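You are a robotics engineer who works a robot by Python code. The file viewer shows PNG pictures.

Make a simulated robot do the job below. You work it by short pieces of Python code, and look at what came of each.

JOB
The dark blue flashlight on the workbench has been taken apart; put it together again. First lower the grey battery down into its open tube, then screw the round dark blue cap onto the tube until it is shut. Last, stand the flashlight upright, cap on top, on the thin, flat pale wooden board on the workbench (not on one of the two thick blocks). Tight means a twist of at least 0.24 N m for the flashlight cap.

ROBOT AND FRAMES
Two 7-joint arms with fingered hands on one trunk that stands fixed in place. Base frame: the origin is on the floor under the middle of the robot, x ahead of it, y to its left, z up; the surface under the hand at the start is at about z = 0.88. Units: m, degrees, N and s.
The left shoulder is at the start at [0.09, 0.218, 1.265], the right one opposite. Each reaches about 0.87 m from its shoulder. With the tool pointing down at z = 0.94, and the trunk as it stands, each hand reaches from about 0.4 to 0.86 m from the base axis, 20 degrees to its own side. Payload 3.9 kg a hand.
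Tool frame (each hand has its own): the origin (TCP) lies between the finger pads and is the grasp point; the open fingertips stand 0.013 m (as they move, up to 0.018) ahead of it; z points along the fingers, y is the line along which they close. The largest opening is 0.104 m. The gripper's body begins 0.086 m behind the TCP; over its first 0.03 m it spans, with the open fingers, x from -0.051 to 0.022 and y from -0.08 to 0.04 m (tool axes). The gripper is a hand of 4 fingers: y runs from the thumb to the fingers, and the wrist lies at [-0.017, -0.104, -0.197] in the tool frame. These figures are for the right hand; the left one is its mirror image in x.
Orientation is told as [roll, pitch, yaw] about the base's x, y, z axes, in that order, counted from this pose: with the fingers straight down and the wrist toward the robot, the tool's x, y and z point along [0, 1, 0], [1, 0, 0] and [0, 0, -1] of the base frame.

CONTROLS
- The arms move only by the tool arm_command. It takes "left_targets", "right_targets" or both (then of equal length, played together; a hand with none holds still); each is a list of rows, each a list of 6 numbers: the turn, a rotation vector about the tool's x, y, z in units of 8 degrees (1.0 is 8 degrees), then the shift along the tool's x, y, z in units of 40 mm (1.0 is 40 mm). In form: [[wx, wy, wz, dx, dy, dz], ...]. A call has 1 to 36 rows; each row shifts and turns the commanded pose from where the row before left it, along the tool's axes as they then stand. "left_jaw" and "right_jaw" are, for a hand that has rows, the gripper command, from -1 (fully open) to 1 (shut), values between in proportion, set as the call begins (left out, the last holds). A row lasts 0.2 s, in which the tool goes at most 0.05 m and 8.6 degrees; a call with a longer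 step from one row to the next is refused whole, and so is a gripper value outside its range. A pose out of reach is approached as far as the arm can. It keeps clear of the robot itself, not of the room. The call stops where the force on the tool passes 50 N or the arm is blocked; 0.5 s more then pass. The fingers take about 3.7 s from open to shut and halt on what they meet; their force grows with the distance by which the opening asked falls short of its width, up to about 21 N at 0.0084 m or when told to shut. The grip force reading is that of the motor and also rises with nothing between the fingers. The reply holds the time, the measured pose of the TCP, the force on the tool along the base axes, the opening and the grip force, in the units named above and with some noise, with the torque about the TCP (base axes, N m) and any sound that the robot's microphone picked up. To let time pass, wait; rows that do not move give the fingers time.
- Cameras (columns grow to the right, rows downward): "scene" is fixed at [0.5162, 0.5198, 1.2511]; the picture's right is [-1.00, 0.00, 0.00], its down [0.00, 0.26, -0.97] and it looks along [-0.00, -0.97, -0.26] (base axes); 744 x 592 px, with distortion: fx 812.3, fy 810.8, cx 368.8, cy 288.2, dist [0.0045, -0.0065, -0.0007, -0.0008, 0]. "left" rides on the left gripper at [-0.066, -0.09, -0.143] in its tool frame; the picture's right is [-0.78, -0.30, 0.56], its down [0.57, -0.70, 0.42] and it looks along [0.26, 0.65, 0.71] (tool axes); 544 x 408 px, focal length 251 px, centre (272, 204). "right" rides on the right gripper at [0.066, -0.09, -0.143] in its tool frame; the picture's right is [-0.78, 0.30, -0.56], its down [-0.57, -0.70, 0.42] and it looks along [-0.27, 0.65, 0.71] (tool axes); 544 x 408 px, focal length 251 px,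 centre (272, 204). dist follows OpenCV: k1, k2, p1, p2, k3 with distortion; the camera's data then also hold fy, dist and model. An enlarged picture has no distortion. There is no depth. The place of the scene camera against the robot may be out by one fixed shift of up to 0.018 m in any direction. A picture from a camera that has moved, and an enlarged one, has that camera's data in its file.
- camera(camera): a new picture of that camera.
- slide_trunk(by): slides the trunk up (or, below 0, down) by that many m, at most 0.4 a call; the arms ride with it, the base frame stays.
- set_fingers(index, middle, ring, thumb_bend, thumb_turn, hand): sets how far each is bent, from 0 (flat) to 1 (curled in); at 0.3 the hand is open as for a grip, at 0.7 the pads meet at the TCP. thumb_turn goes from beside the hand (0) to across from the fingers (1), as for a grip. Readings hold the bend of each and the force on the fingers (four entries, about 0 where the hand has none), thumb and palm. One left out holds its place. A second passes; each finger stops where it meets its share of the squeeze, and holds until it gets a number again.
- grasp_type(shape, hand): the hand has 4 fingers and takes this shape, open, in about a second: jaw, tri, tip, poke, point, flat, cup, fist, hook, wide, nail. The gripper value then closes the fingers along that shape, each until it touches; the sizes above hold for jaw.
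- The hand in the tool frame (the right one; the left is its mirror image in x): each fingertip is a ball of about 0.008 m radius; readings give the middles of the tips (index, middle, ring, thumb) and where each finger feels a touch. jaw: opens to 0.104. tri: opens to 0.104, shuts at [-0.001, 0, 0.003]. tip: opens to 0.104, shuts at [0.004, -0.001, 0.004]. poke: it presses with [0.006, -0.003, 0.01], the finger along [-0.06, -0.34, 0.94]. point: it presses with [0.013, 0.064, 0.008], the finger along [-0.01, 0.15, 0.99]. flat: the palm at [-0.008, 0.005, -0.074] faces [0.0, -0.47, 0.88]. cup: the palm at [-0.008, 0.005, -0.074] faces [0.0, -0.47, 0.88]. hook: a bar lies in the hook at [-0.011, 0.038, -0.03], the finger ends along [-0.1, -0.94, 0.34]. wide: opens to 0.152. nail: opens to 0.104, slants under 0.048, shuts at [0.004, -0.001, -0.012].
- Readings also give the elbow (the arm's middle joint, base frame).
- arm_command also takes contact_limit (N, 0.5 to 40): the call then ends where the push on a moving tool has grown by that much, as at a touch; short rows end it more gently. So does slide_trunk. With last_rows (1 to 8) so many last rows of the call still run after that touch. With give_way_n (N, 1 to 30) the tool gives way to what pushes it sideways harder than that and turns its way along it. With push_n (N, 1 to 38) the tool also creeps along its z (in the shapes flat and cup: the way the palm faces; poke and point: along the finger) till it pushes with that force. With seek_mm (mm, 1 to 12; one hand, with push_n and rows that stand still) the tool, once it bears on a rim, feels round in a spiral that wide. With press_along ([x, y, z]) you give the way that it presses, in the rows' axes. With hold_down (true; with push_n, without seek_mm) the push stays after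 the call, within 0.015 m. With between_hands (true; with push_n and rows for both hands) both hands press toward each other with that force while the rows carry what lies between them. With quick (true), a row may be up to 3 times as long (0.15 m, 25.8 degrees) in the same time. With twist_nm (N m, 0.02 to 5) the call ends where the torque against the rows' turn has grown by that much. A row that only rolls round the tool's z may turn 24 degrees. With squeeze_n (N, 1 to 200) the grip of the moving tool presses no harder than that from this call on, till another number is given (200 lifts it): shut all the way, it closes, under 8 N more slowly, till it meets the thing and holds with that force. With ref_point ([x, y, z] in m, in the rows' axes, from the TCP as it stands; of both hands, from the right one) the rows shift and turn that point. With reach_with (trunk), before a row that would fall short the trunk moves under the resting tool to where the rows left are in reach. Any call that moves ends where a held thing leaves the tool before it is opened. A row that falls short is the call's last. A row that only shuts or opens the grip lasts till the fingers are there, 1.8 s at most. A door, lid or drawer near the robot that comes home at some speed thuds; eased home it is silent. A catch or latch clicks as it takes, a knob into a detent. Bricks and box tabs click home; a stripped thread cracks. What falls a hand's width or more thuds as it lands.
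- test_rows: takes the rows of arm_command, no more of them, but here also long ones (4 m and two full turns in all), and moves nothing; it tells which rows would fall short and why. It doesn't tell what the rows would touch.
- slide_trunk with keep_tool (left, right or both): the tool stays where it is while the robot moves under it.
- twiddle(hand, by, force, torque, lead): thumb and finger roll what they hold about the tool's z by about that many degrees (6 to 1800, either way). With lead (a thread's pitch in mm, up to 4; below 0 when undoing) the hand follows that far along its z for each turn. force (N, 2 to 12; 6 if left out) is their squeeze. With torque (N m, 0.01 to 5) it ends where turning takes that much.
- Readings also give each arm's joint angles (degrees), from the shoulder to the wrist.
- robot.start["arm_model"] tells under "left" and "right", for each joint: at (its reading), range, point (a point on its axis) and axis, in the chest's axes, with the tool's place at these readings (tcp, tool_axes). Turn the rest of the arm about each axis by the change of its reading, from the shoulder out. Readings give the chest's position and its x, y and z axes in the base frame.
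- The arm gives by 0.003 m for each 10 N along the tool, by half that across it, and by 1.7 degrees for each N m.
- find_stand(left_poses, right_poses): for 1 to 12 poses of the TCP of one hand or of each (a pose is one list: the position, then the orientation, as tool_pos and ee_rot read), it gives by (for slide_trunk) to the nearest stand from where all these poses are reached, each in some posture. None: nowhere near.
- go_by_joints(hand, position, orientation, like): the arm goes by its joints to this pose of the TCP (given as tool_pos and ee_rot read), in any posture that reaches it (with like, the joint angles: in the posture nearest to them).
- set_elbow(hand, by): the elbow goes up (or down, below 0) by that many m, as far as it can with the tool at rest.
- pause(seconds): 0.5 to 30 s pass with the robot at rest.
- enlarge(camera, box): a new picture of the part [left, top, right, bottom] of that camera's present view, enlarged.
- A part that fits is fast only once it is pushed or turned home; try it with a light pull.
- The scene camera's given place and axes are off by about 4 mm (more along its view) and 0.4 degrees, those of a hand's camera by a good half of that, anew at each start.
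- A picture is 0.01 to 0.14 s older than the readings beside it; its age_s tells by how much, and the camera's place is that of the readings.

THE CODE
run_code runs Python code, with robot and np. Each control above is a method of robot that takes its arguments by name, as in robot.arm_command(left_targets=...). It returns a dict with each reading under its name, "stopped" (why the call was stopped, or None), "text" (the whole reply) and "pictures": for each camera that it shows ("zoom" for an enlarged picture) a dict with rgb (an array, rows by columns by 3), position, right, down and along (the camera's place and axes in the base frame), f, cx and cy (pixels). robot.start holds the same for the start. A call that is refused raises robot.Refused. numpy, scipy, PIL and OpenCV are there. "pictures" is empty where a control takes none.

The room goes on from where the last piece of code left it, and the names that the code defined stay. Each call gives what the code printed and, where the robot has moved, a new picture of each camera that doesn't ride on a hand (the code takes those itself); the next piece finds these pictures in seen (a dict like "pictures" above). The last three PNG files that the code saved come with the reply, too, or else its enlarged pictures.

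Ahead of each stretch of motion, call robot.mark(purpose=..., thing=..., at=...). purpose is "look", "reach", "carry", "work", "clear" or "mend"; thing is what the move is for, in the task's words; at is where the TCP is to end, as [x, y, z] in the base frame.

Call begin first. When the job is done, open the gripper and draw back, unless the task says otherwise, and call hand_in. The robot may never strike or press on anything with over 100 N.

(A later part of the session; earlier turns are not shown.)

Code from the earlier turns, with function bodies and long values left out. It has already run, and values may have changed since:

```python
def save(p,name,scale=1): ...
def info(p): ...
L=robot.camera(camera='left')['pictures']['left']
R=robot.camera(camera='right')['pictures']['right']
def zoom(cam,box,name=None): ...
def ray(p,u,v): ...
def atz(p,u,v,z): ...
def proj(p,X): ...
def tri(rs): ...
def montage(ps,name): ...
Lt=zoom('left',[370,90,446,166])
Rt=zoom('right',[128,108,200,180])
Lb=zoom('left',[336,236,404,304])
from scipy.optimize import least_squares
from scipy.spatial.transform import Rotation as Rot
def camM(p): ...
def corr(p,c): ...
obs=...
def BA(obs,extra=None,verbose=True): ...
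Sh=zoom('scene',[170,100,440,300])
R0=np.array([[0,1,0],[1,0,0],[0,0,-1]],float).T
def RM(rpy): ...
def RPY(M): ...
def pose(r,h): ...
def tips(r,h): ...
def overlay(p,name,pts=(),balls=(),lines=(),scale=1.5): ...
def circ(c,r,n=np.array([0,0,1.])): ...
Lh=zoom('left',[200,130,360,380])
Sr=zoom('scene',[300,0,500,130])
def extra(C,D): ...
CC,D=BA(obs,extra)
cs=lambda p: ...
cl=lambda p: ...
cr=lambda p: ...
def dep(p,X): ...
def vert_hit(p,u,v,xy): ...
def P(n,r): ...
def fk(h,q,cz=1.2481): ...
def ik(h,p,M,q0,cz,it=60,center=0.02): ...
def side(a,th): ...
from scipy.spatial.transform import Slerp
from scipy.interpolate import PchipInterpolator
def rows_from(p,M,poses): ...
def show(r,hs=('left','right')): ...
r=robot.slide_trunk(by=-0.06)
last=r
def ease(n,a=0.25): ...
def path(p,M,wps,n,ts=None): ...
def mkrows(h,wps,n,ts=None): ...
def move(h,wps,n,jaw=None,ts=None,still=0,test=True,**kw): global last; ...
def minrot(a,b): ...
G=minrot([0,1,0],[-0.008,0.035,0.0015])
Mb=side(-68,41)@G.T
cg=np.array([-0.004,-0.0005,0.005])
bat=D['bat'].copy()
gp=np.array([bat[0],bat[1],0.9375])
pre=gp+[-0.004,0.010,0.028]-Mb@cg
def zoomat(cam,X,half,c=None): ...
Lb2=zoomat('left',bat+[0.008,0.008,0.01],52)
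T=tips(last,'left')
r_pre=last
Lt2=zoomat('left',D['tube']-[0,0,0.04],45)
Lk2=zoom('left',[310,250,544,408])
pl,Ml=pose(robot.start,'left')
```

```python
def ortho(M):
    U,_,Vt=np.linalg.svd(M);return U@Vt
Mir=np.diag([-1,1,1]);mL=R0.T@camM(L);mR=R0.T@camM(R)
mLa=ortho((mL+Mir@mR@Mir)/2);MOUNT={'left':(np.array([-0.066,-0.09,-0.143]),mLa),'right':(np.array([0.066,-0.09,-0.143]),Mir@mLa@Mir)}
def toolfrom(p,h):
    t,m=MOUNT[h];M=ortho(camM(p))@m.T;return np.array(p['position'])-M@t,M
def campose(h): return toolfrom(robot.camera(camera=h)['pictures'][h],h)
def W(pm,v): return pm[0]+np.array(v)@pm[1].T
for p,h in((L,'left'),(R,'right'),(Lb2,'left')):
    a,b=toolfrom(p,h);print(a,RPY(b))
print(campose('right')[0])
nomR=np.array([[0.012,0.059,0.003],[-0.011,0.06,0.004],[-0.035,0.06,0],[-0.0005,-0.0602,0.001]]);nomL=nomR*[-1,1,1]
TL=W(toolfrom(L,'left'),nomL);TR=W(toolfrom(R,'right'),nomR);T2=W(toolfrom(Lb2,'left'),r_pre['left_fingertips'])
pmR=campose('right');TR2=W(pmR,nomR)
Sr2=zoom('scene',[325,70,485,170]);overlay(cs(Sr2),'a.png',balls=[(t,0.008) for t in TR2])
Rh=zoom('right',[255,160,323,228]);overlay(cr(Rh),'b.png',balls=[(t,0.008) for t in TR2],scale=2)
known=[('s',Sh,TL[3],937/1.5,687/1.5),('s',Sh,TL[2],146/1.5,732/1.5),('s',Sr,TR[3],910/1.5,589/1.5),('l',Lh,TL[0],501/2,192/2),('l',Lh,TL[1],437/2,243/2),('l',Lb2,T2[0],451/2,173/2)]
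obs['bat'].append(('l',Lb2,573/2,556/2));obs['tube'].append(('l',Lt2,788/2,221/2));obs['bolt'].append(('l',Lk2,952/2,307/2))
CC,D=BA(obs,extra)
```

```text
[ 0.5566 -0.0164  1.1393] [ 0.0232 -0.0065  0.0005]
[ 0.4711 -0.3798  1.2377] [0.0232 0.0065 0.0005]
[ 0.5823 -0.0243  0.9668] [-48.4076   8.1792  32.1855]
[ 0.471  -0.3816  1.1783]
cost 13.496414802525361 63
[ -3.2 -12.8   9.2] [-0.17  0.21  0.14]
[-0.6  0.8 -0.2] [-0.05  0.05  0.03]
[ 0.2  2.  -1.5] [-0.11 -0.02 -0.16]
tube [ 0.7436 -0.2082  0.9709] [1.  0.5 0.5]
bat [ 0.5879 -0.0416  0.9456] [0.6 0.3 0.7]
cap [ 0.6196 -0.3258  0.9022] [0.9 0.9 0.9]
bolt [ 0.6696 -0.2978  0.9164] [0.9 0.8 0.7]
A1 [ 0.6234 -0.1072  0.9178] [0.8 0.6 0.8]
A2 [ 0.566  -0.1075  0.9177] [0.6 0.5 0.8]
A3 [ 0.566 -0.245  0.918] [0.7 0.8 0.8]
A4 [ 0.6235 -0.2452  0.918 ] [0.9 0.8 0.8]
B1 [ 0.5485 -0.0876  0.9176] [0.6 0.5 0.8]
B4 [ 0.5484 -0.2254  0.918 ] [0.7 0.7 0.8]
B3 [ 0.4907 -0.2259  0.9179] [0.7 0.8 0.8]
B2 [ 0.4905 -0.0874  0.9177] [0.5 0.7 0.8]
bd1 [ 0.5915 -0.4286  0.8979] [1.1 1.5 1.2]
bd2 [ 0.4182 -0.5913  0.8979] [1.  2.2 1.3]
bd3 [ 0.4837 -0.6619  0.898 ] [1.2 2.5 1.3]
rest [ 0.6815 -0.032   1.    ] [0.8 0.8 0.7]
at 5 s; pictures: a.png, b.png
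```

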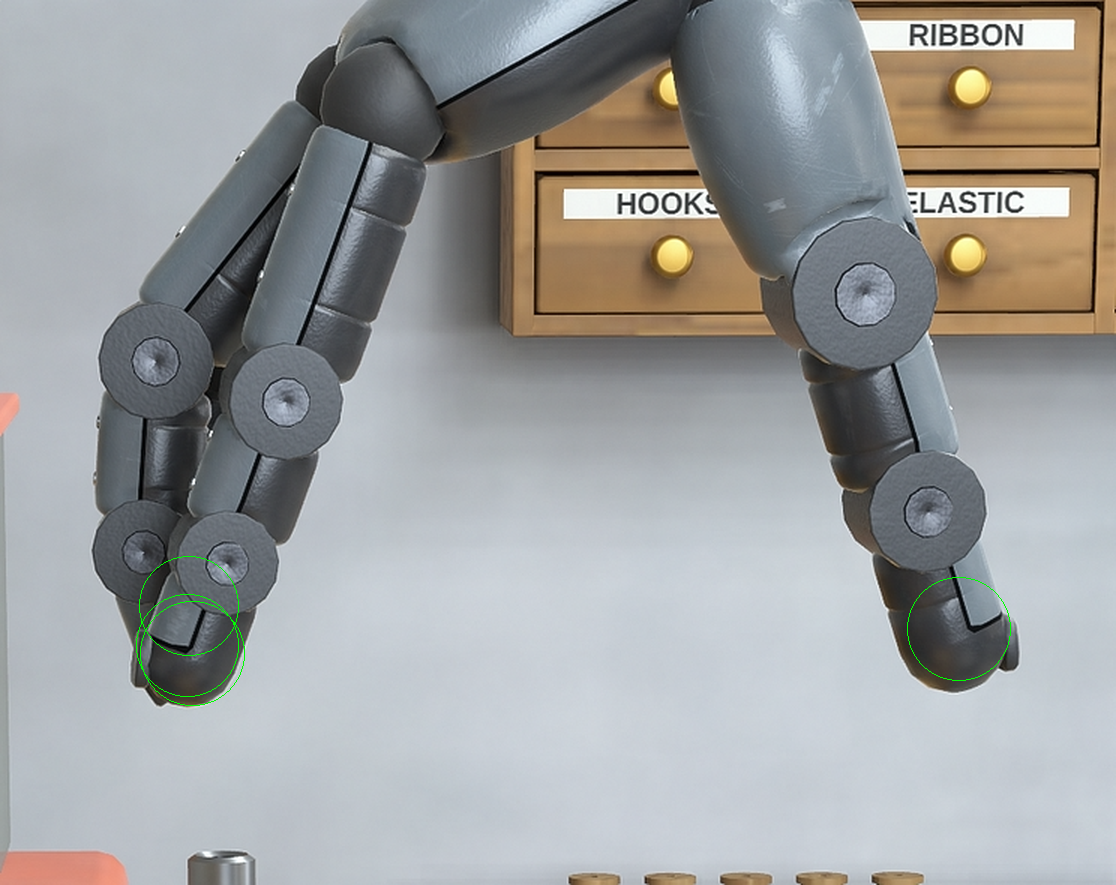

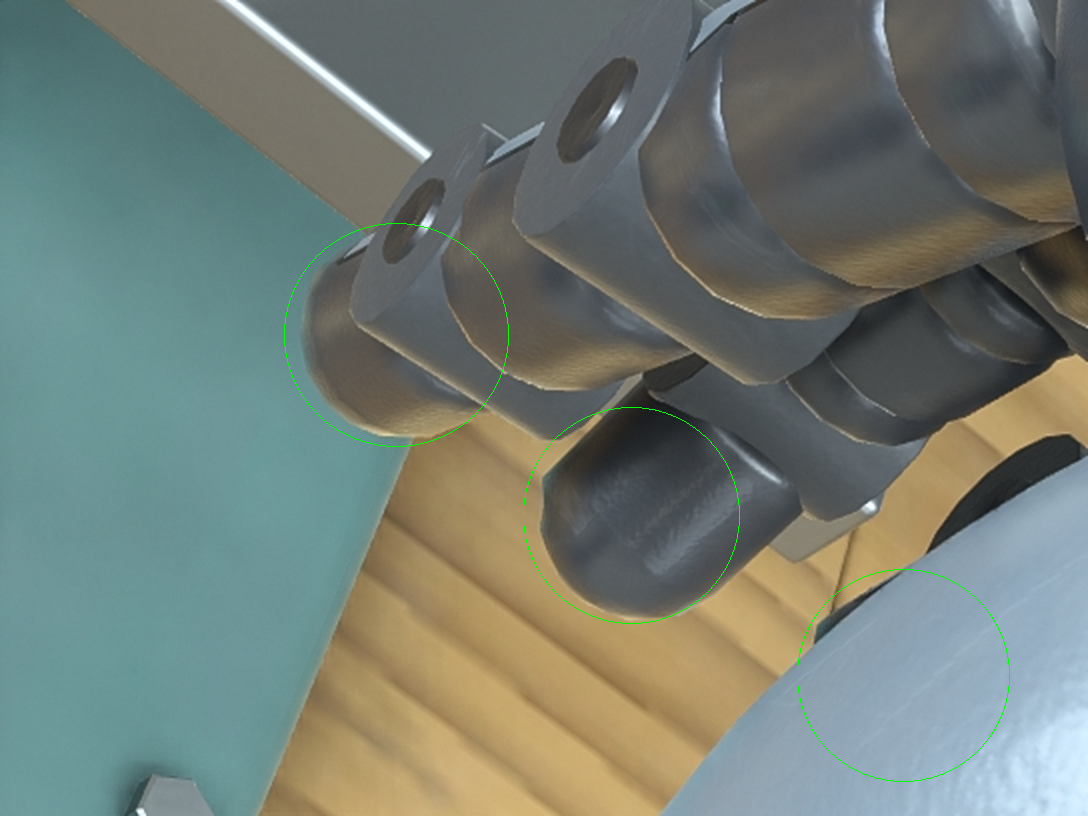

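```python
known+= [('s',Sr2,TR2[3],955/1.5,638/1.5),('s',Sr2,TR2[0],190/1.5,655/1.5),('r',Rh,TR2[0],410/2,333/2),('r',Rh,TR2[1],645/2,515/2)]
CC,D=BA(obs,extra,verbose=False);print({k:np.round(v,4) for k,v in CC.items()},D['bat'],D['tube'],D['cap'])
def mkrows(h,wps,n,ts=None):
    p,M=campose(h);rows=rows_from(p,M,path(p,M,wps,n,ts));a=np.array(rows)
    print(h,'max step deg',round(np.linalg.norm(a[:,:3],axis=1).max()*8,1),'mm',round(np.linalg.norm(a[:,3:],axis=1).max()*40,1))
    return rows
b=atz(cl(Lb2),573/2,556/2,D['bat'][2]);print(b)
cg=np.array([-0.004,-0.001,0.0034]);G=minrot([0,1,0],[-0.0085,0.034,0.0013]);Mb=side(-68,41)@G.T
gp=np.array([b[0],b[1],0.9378])
move('left',[(gp-Mb@cg,Mb)],5,jaw=0.42)
Lb3=zoomat('left',gp,40);pm=toolfrom(Lb3,'left');T=W(pm,last['left_fingertips']);print(T,(T[0]+T[3])/2)
overlay(cl(Lb3),'a.png',pts=[b,(T[0]+T[3])/2],balls=[(T[0],0.008),(T[3],0.008)],scale=2)
```

```text
{'s': array([-0.0034, -0.0127,  0.0094, -0.0025,  0.0039,  0.0016]), 'l': array([-0.0006,  0.0008, -0.0002, -0.0012,  0.0009,  0.0005]), 'r': array([-0.0002,  0.0019, -0.0014, -0.002 , -0.0001, -0.003 ])} [ 0.5878 -0.0416  0.9458] [ 0.7434 -0.2081  0.971 ] [ 0.6194 -0.3255  0.9026]
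[ 0.5878 -0.0418  0.9458]
left max step deg 0.3 mm 8.6
stopped: None
time_s: 6.1
left_tool_pos: [0.5847, -0.038, 0.9362]
left_ee_rot: [-47.9, 9.0, 33.2]
left_wrist_force: [0.3, 0.0, 0.4]
left_moment: [0.0, 0.03, -0.01]
left_width: 0.0285
left_gripper_force: 0.0
left_shape: tip
left_bend: [0.59, 0.93, 0.95, 0.6, 1.0]
left_finger forces: [0.0, 0.0, 0.1, 0.0, 0.1, 0.0]
left_fingertips: [[-0.0091, 0.0222, 0.0035], [0.0111, -0.0028, -0.0456], [0.0298, -0.007, -0.054], [-0.0002, -0.0228, 0.0022]]
left_joint angles: [52.1, 44.4, -55.5, 108.1, -153.7, 64.7, -52.6]
left_elbow: [0.3096, 0.372, 1.085]
left joints allow a turn about the tool's z of: [20.0, -270.0]
trunk travel left (down, up): [-0.641, 0.299]
chest position: [0.0006, 0.0004, 1.1888]
[[ 0.6104 -0.0325  0.9388]
 [ 0.5648 -0.0026  0.9604]
 [ 0.55    0.0102  0.9529]
 [ 0.5686 -0.0515  0.9402]] [ 0.5895 -0.042   0.9395]
at 6 s; pictures: scene, a.png
```

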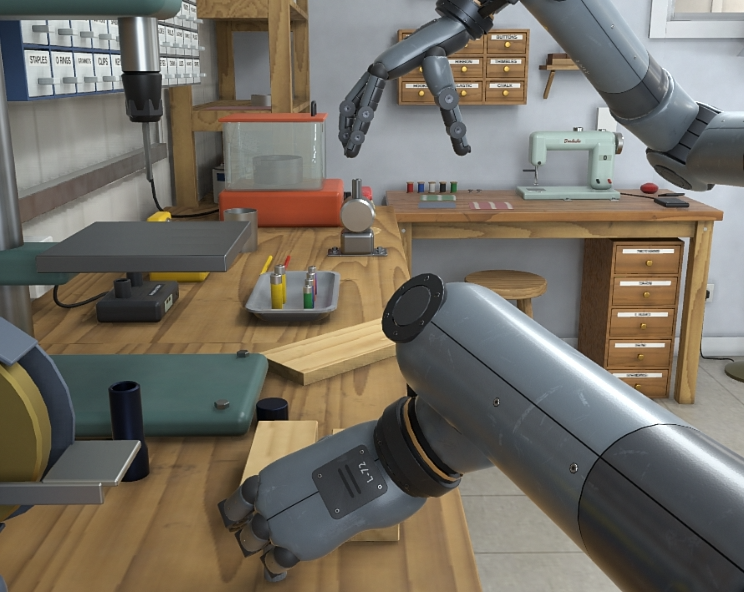

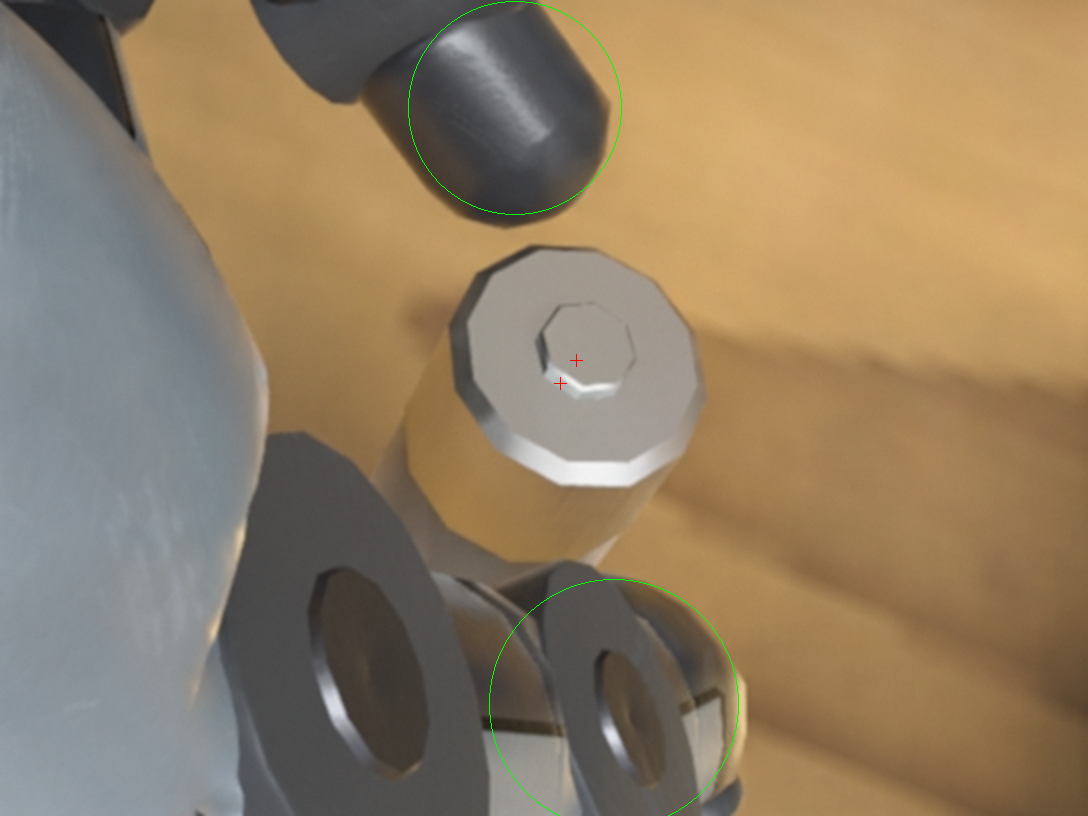

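```python
last=robot.arm_command(left_targets=[[0.]*6],left_jaw=1,squeeze_n=10);show(last,['left'])
Lb4=zoomat('left',gp,40);pm=toolfrom(Lb4,'left');T=W(pm,last['left_fingertips']);print(T,(T[0]+T[3])/2)
overlay(cl(Lb4),'a.png',pts=[b,(T[0]+T[3])/2],balls=[(T[0],0.008),(T[3],0.008)],scale=2)
```

```text
stopped: None
time_s: 7.6
left_tool_pos: [0.5847, -0.0381, 0.9366]
left_ee_rot: [-47.9, 9.0, 33.2]
left_wrist_force: [-0.3, 0.2, 0.2]
left_mean force: [-0.05, 0.03, 0.28]
left_moment: [0.0, 0.02, 0.01]
left_width: 0.014
left_gripper_force: 9.6
left_shape: tip
left_bend: [0.66, 0.96, 0.98, 0.65, 1.0]
left_finger forces: [8.7, 0.0, 0.0, 0.0, 9.0, 0.1]
left_fingertips: [[-0.0079, 0.0131, 0.0041], [0.0109, -0.0032, -0.0509], [0.0306, -0.0071, -0.0586], [0.0012, -0.0125, 0.0014]]
left_touch: [[-0.007, 0.0079, 0.0037], -, -, [-0.0006, -0.0073, 0.0019]]
left_joint angles: [52.2, 44.4, -55.5, 108.1, -153.7, 64.8, -52.6]
left_elbow: [0.3096, 0.372, 1.085]
left joints allow a turn about the tool's z of: [20.0, -270.0]
trunk travel left (down, up): [-0.641, 0.299]
chest position: [0.0005, 0.0003, 1.1888]
[[ 0.6026 -0.0374  0.9394]
 [ 0.5629  0.0006  0.9646]
 [ 0.5481  0.0135  0.9558]
 [ 0.5763 -0.0448  0.9385]] [ 0.5894 -0.0411  0.939 ]
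at 8 s; pictures: scene, a.png
```

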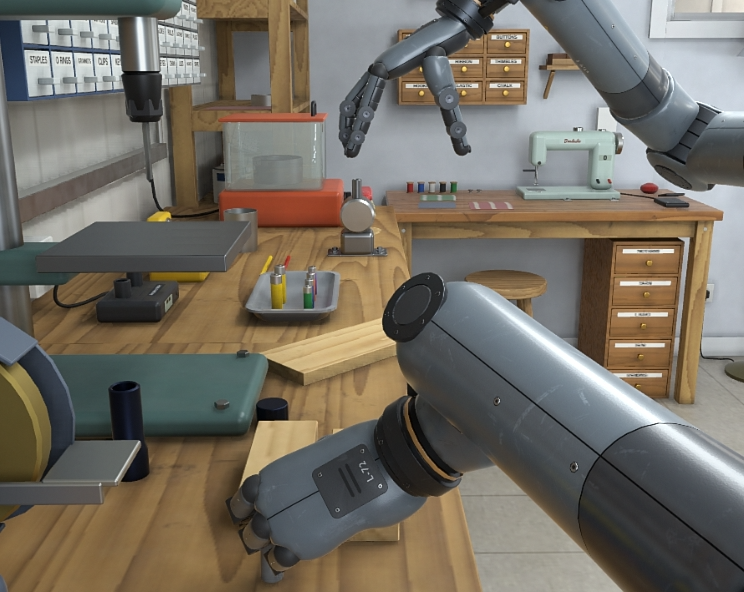

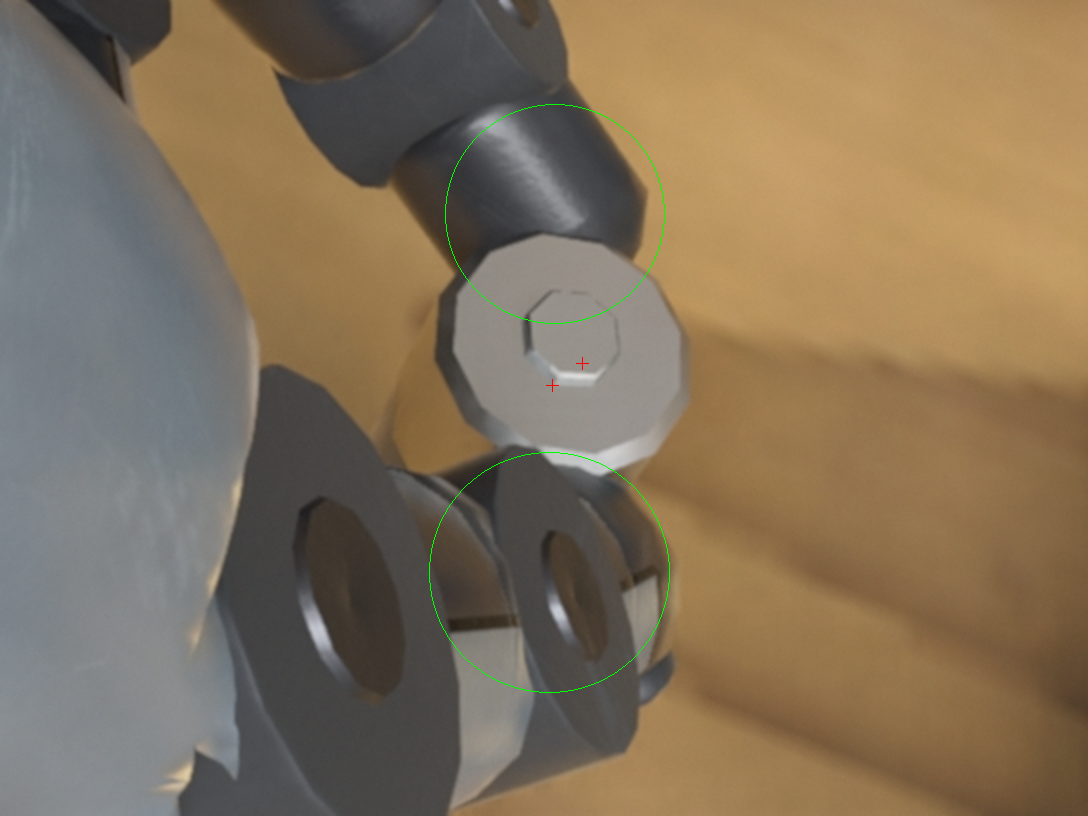

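```python
tube=D['tube'].copy();pm=campose('left');Mh=pm[1];cg=np.array([-0.0035,0.0003,0.0028]);g0=W(pm,cg)
end=np.array([tube[0],tube[1],1.041])-Mh@cg
robot.mark(purpose='carry',thing='grey battery',at=[float(end[0]),float(end[1]),0.978])
move('left',[(pm[0]+[0.003,-0.008,0.06],Mh),(np.array([0.655,-0.125,1.046]),Mh),(end,Mh)],13)
def look_ins(zc):
    global Si,Ri
    c=np.array([tube[0],tube[1],zc])
    Si=zoomat('scene',c,60);Ri=zoomat('right',c,36)
    overlay(cs(Si),'a.png',lines=[circ(tube,0.0107),[tube,tube+[0,0,0.08]]]);overlay(cr(Ri),'b.png',lines=[circ(tube,0.0107),[tube,tube+[0,0,0.08]]],scale=2)
look_ins(1.0)
Li=zoomat('left',tube+[0,0,0.04],50);overlay(cl(Li),'c.png',lines=[circ(tube,0.0107),[tube,tube+[0,0,0.08]]],scale=2)
```

```text
left max step deg 0.0 mm 34.2
stopped: None
time_s: 10.6
left_tool_pos: [0.7375, -0.2052, 1.0377]
left_ee_rot: [-47.9, 9.0, 33.2]
left_wrist_force: [0.8, 0.1, -0.8]
left_moment: [0.03, 0.0, 0.01]
left_width: 0.0124
left_gripper_force: 9.1
left_shape: tip
left_bend: [0.66, 1.0, 1.0, 0.66, 1.0]
left_finger forces: [8.7, 0.0, 0.0, 0.0, 8.6, 0.1]
left_fingertips: [[-0.0079, 0.0131, 0.0041], [0.0113, -0.0019, -0.0575], [0.0297, -0.0035, -0.0654], [0.0008, -0.013, 0.0035]]
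left_touch: [[-0.0069, 0.0081, 0.004], -, -, [-0.0008, -0.0068, 0.0029]]
left_joint angles: [84.4, 8.2, -56.1, 43.8, -139.5, 53.9, -69.2]
left_elbow: [0.3736, 0.1514, 1.1766]
left joints allow a turn about the tool's z of: [110.0, -30.0]
trunk travel left (down, up): [-0.641, 0.299]
chest position: [0.0007, 0.0001, 1.1883]
at 11 s; pictures: scene, a.png, b.png, c.png
```

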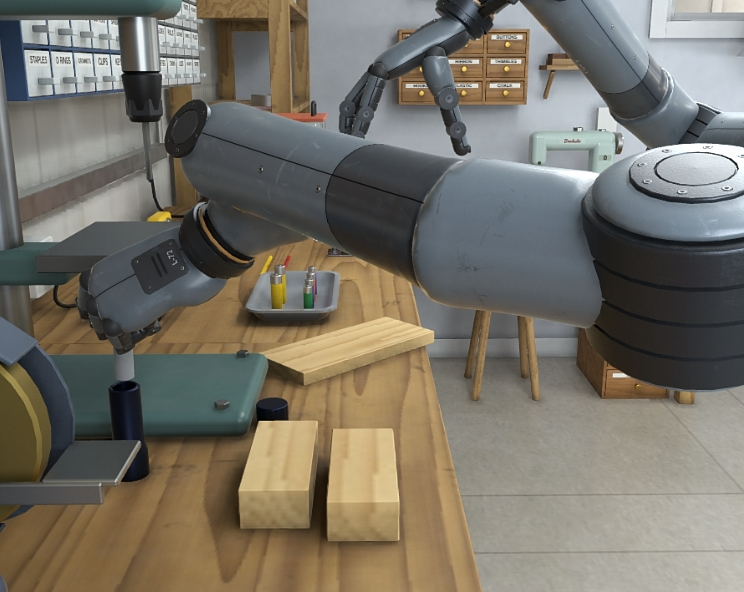

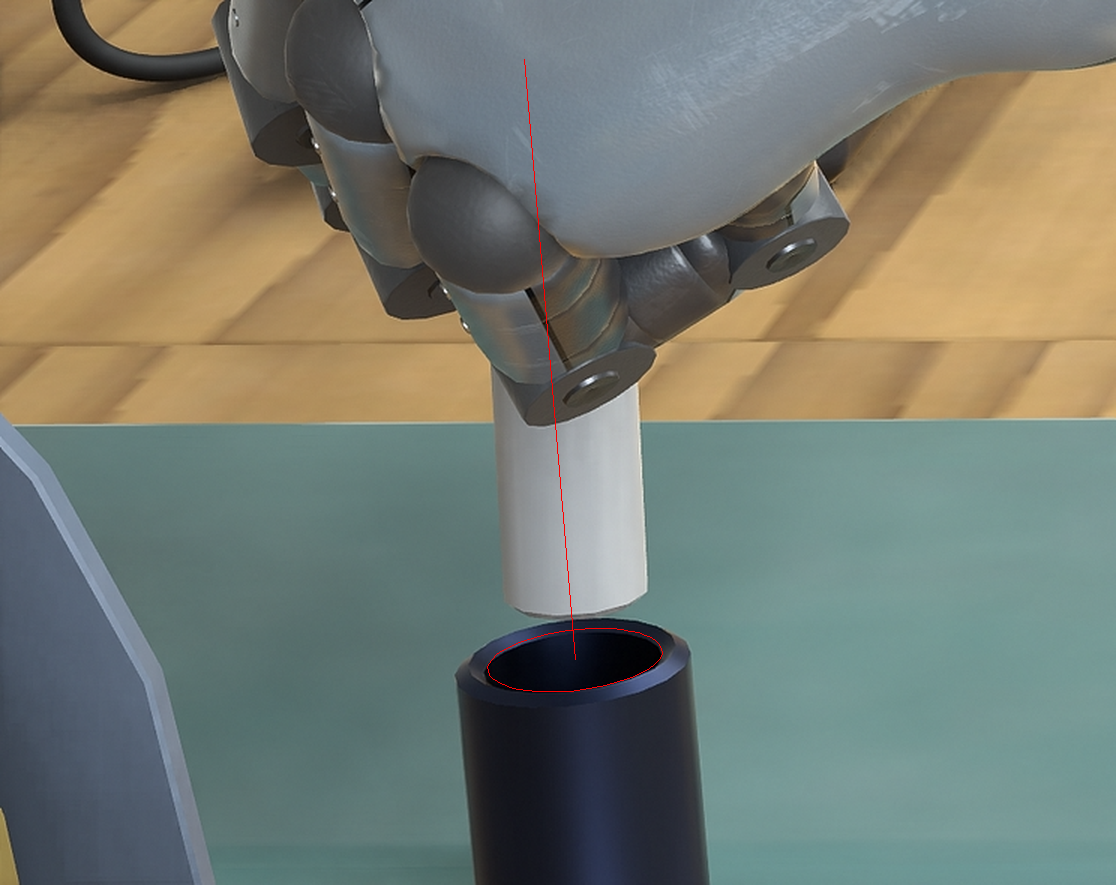

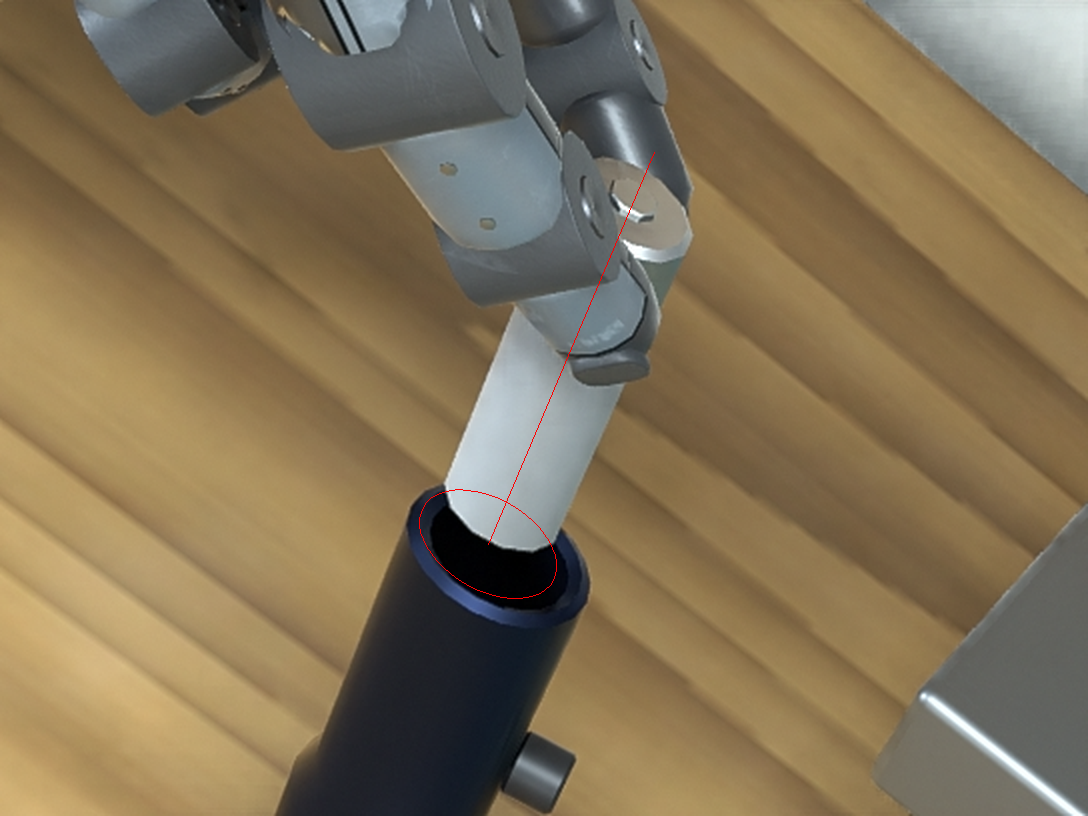

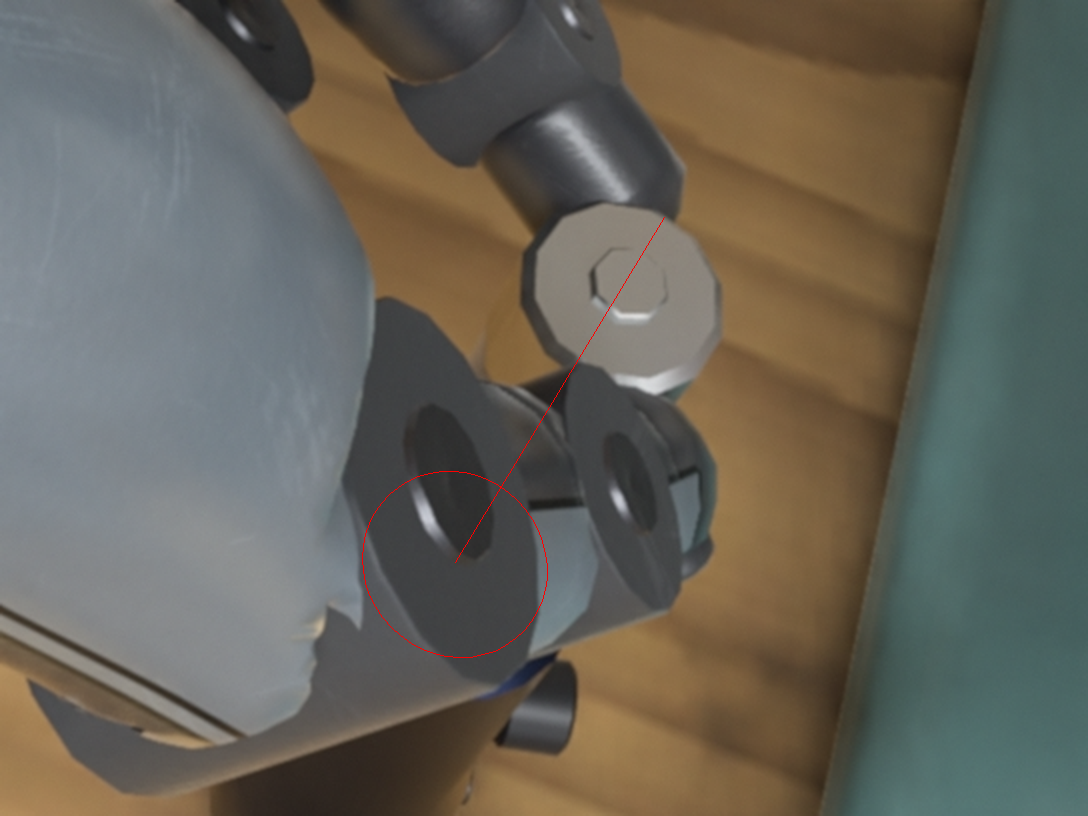

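```python
def anchored(p,X,u,v):
    q=dict(p);o,d=ray(p,u,v);w=np.array(X)-o;q['position']=o+(w-(w@d)*d);return q
def fit_axis(edges,r,c0,z0):
    # edges: list of (pic,u,v) on the silhouette; axis through (x,y,z0) with slopes
    def f(x):
        c=np.array([x[0],x[1],z0]);a=np.array([x[2],x[3],1.]);a/=np.linalg.norm(a);res=[]
        for p,u,v in edges:
            o,d=ray(p,u,v);n=np.cross(a,d);n/=np.linalg.norm(n);res.append((abs((c-o)@n)-x[4])*1000)
        return res
    s=least_squares(f,[c0[0],c0[1],0,0,r],x_scale=[1e-3,1e-3,1e-2,1e-2,1e-3]);return s.x,np.round(s.fun,2)
Sa=anchored(cs(Si),tube,574/1.5,660/1.5);Ra=anchored(cr(Ri),tube,499/2,553/2)
ed=[(Sa,u/1.5,v/1.5) for u,v in[(493,375),(504,597),(638,385),(648,590)]]+[(Ra,u/2,v/2) for u,v in[(513,306),(445,484),(624,385),(558,535),(686,250)]]
x,res=fit_axis(ed,0.0093,tube,0.981);print(x,res,(x[:2]-tube[:2])*1000,np.degrees(x[2:4]))
print('bottom',vert_hit(Sa,565,616/1.5*1.5,x[:2]) if 0 else vert_hit(Sa,565/1.5,616/1.5,x[:2]+[0,0.009]))
print('nub',tri([ray(Ra,634/2,198/2),ray(cl(Li),630/2,283/2)]))
print('button in left',atz(cl(Li),566/2,708/2,0.932),'was',tri([ray(cl(Lt),652/2,303/2),ray(cr(Rt),679/2,463/2)])[0])
print(W(campose('left'),cg),W(pose(last,'left'),cg))
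```

```text
[ 0.7418 -0.2063 -0.0317 -0.0079  0.0088] [-0.1  -0.04 -0.12 -0.03  0.21 -0.06 -0.06  0.04  0.16] [-1.5432  1.7327] [-1.8152 -0.4521]
bottom [ 0.7408 -0.1977  0.9812]
nub (array([ 0.739 , -0.2074,  1.0463]), [0.00017690792111223048, 0.00017690792111205929])
button in left [ 0.7476 -0.2311  0.932 ] was [ 0.7466 -0.2308  0.9325]
[ 0.7405 -0.2082  1.0367] [ 0.7403 -0.2087  1.0384]
at 11 s; pictures: none, as the robot has not moved
```

```python
pm=campose('left');Q=minrot([x[2],x[3],1],[0,0,1]);bb=np.array([x[0],x[1],0.981]);tb=np.array([tube[0],tube[1],0.975])
move('left',[(tb+Q@(pm[0]-bb),Q@pm[1])],3)
look_ins(0.995)
```

```text
left max step deg 0.8 mm 3.0
stopped: None
time_s: 11.7
left_tool_pos: [0.7424, -0.2071, 1.0314]
left_ee_rot: [-47.4, 10.6, 33.1]
left_wrist_force: [0.4, -1.0, -0.1]
left_moment: [0.0, 0.01, 0.0]
left_width: 0.0133
left_gripper_force: 10.7
left_shape: tip
left_bend: [0.66, 1.0, 1.0, 0.66, 1.0]
left_finger forces: [9.6, 0.0, 0.1, 0.0, 9.7, 0.0]
left_fingertips: [[-0.0079, 0.0131, 0.0041], [0.0113, -0.0019, -0.0575], [0.0297, -0.0035, -0.0654], [0.0001, -0.0138, 0.0031]]
left_touch: [[-0.0068, 0.007, 0.0038], -, -, [-0.0029, -0.0075, 0.0027]]
left_joint angles: [84.9, 6.3, -54.9, 39.4, -137.8, 52.8, -71.9]
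left_elbow: [0.3685, 0.1452, 1.1769]
left joints allow a turn about the tool's z of: [100.0, -20.0]
trunk travel left (down, up): [-0.641, 0.299]
chest position: [-0.0008, 0.0008, 1.1891]
at 12 s; pictures: scene, a.png, b.png
```

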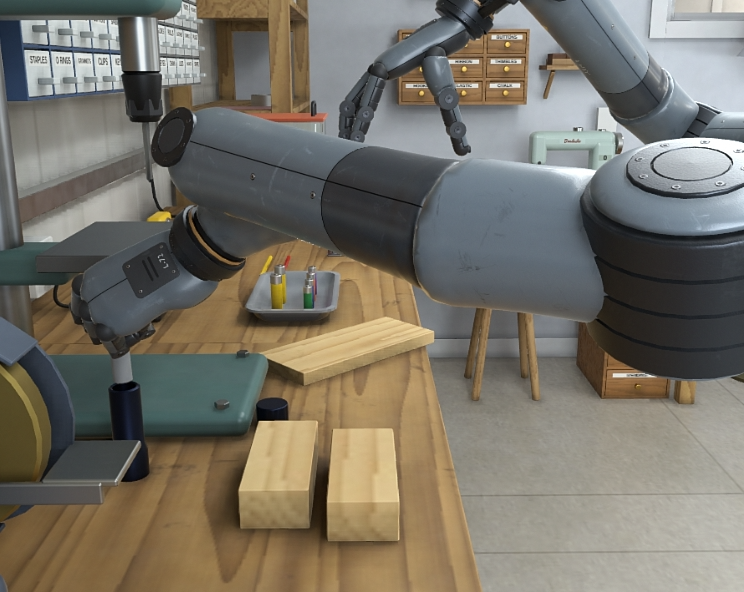

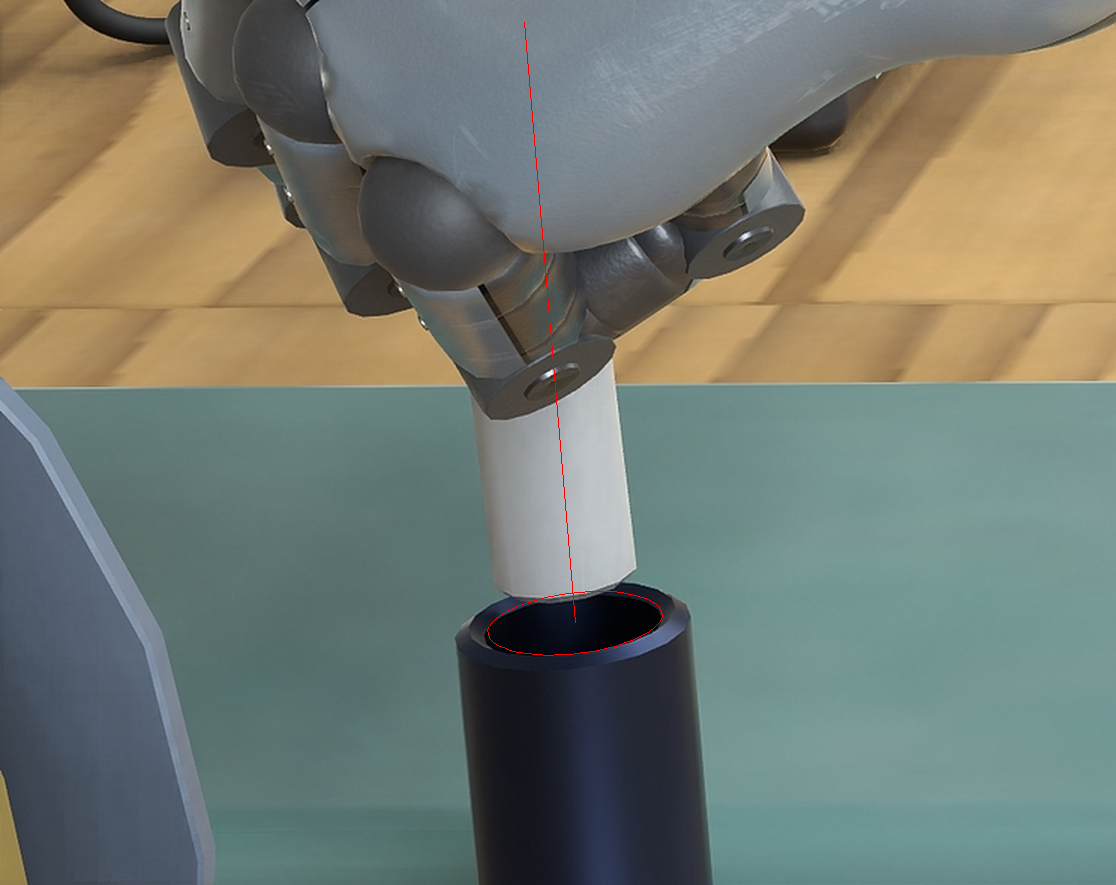

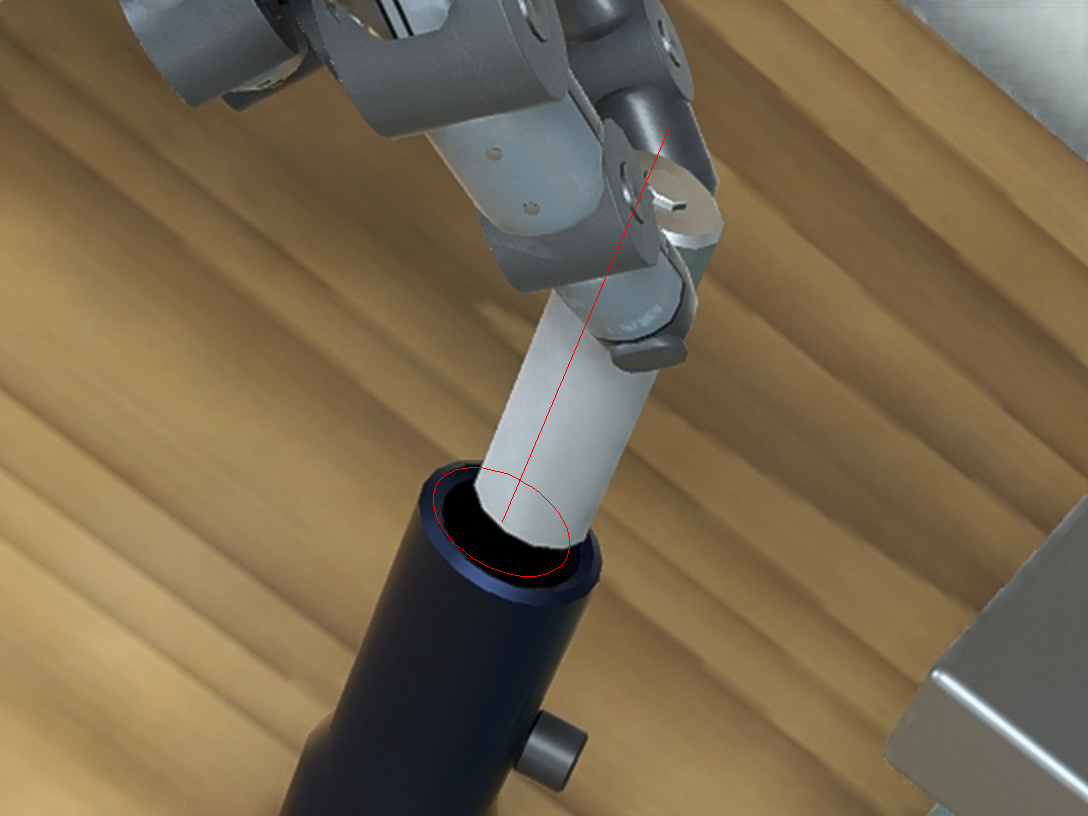

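```python
Sa=anchored(cs(Si),tube,574/1.5,623/1.5);Ra=anchored(cr(Ri),tube,511/2,530/2)
ed=[(Sa,u/1.5,v/1.5) for u,v in[(472,403),(494,582),(614,365),(637,568)]]+[(Ra,u/2,v/2) for u,v in[(552,291),(474,484),(657,373),(587,537),(715,247)]]
x,res=fit_axis(ed,0.0093,tube,0.976);print(x,res,(x[:2]-tube[:2])*1000,np.degrees(x[2:4]))
print('bottom',vert_hit(Sa,555/1.5,602/1.5,x[:2]+[0,0.009]))
print('nub',vert_hit(Ra,667/2,190/2,x[:2]+x[2:4]*0.065))
```

```text
[ 0.7443 -0.2094  0.026   0.0147  0.0088] [-0.04 -0.06 -0.03 -0.07 -0.03  0.13 -0.18  0.19  0.08] [ 0.9023 -1.3103] [1.4869 0.842 ]
bottom [ 0.7432 -0.2007  0.9769]
nub [ 0.746  -0.2086  1.0411]
at 12 s; pictures: none, as the robot has not moved
```

```python
pm=campose('left');Q=minrot([x[2]*0.6,x[3]*0.6,1],[0,0,1]);bb=np.array([x[0],x[1],0.9765])
ps=[(np.array([tube[0],tube[1],z])+Q@(pm[0]-bb),Q@pm[1]) for z in(0.9755,0.974,0.9725,0.971,0.969,0.9665,0.963)]
last=robot.arm_command(left_targets=rows_from(*pm,ps),contact_limit=3);show(last,['left'])
look_ins(0.975)
```

```text
stopped: None
time_s: 13.5
left_tool_pos: [0.7418, -0.2055, 1.0187]
left_ee_rot: [-47.4, 9.5, 33.1]
left_wrist_force: [0.1, -0.1, 0.2]
left_moment: [-0.01, -0.04, -0.04]
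left_width: 0.0138
left_gripper_force: 10.0
left_shape: tip
left_bend: [0.66, 1.0, 1.0, 0.65, 1.0]
left_finger forces: [9.4, 0.0, 0.1, 0.0, 9.4, 0.1]
left_fingertips: [[-0.0079, 0.0131, 0.0041], [0.0113, -0.0019, -0.0575], [0.0297, -0.0035, -0.0654], [-0.0003, -0.0138, 0.0015]]
left_touch: [[-0.007, 0.0085, 0.0036], -, -, [-0.0006, -0.0072, 0.0023]]
left_joint angles: [83.8, 6.6, -56.5, 40.8, -139.4, 52.1, -70.0]
left_elbow: [0.3699, 0.1479, 1.1691]
left joints allow a turn about the tool's z of: [100.0, -20.0]
trunk travel left (down, up): [-0.641, 0.299]
chest position: [-0.0008, 0.0006, 1.1891]
at 14 s; pictures: scene, a.png, b.png
```

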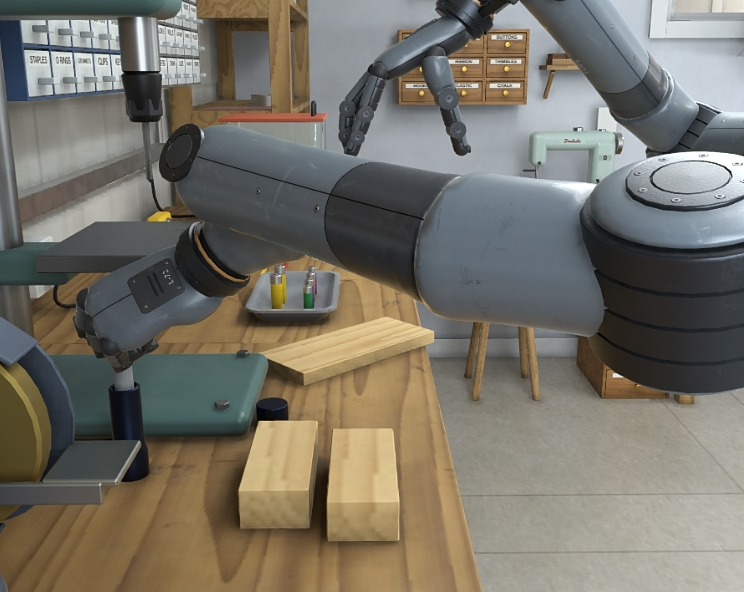

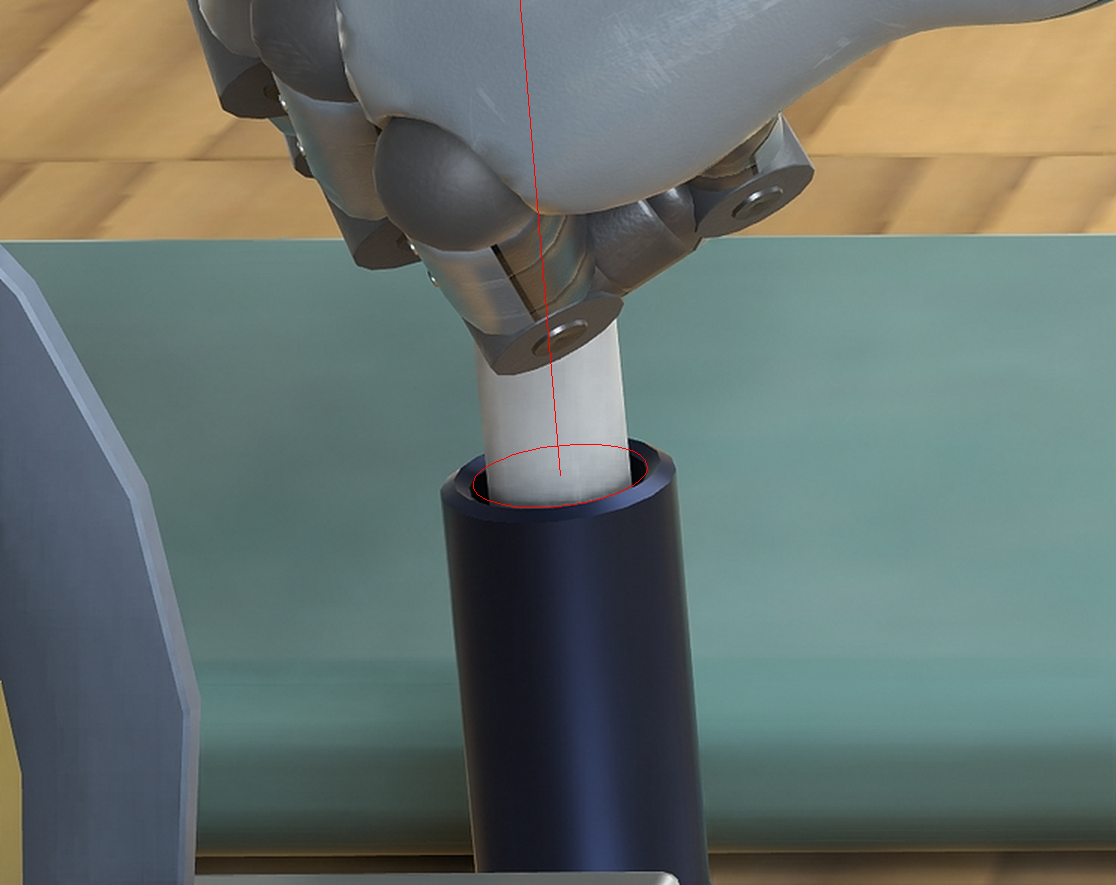

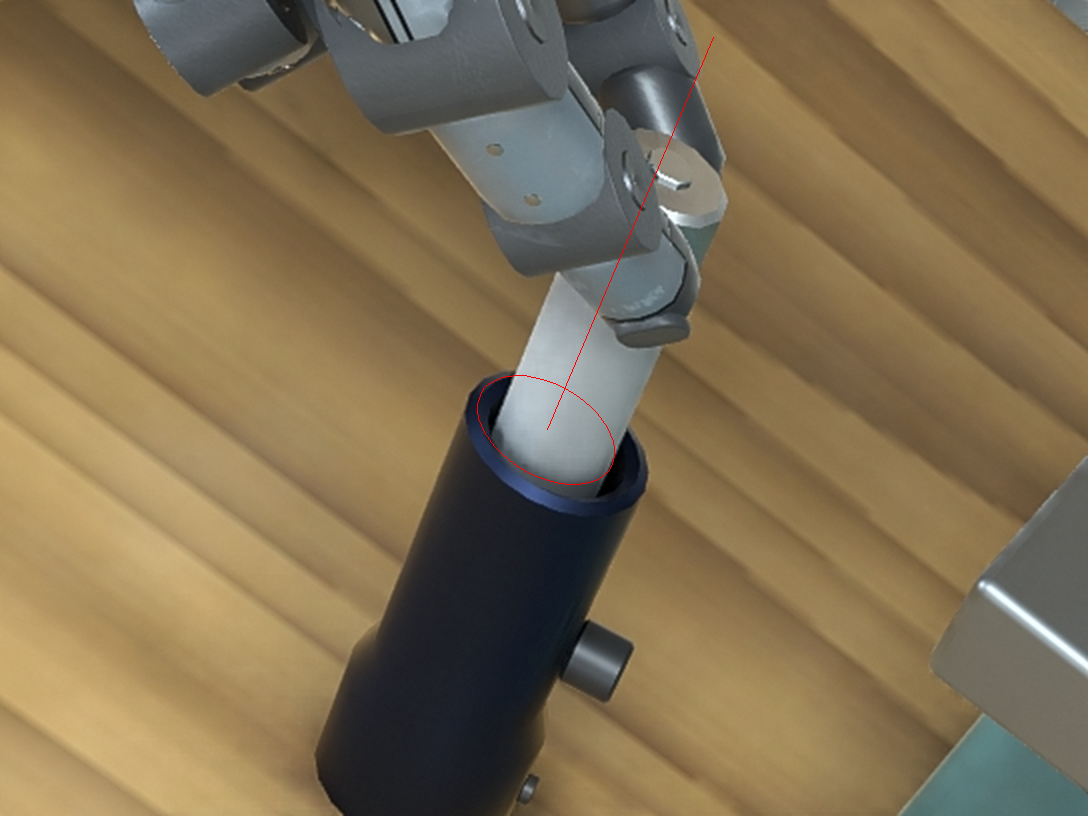

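```python
pm=campose('left')
move('left',[(pm[0]+[0,0,-0.039],pm[1])],10,contact_limit=3)
print(tips(last,'left'))
look_ins(0.96)
```

```text
left max step deg 0.0 mm 5.2
stopped: None
time_s: 15.8
left_tool_pos: [0.7411, -0.2063, 0.9797]
left_ee_rot: [-47.4, 9.5, 33.1]
left_wrist_force: [-0.7, -0.9, -0.9]
left_moment: [0.02, -0.02, -0.03]
left_width: 0.0138
left_gripper_force: 10.2
left_shape: tip
left_bend: [0.66, 1.0, 1.0, 0.65, 1.0]
left_finger forces: [9.5, 0.1, 0.0, 0.1, 9.4, 0.0]
left_fingertips: [[-0.0079, 0.0131, 0.0041], [0.0113, -0.0019, -0.0575], [0.0297, -0.0035, -0.0654], [-0.0003, -0.0138, 0.0015]]
left_touch: [[-0.0067, 0.0083, 0.0036], -, -, [-0.001, -0.0082, 0.0022]]
left_joint angles: [82.9, 5.2, -62.0, 37.8, -137.8, 47.4, -67.5]
left_elbow: [0.3678, 0.1426, 1.16]
left joints allow a turn about the tool's z of: [90.0, -20.0]
trunk travel left (down, up): [-0.641, 0.299]
chest position: [-0.0, 0.0004, 1.1882]
[[ 0.7569 -0.206   0.9805]
 [ 0.7165 -0.1627  1.0102]
 [ 0.704  -0.149   1.0024]
 [ 0.7303 -0.2149  0.9812]]
at 16 s; pictures: scene, a.png, b.png
```

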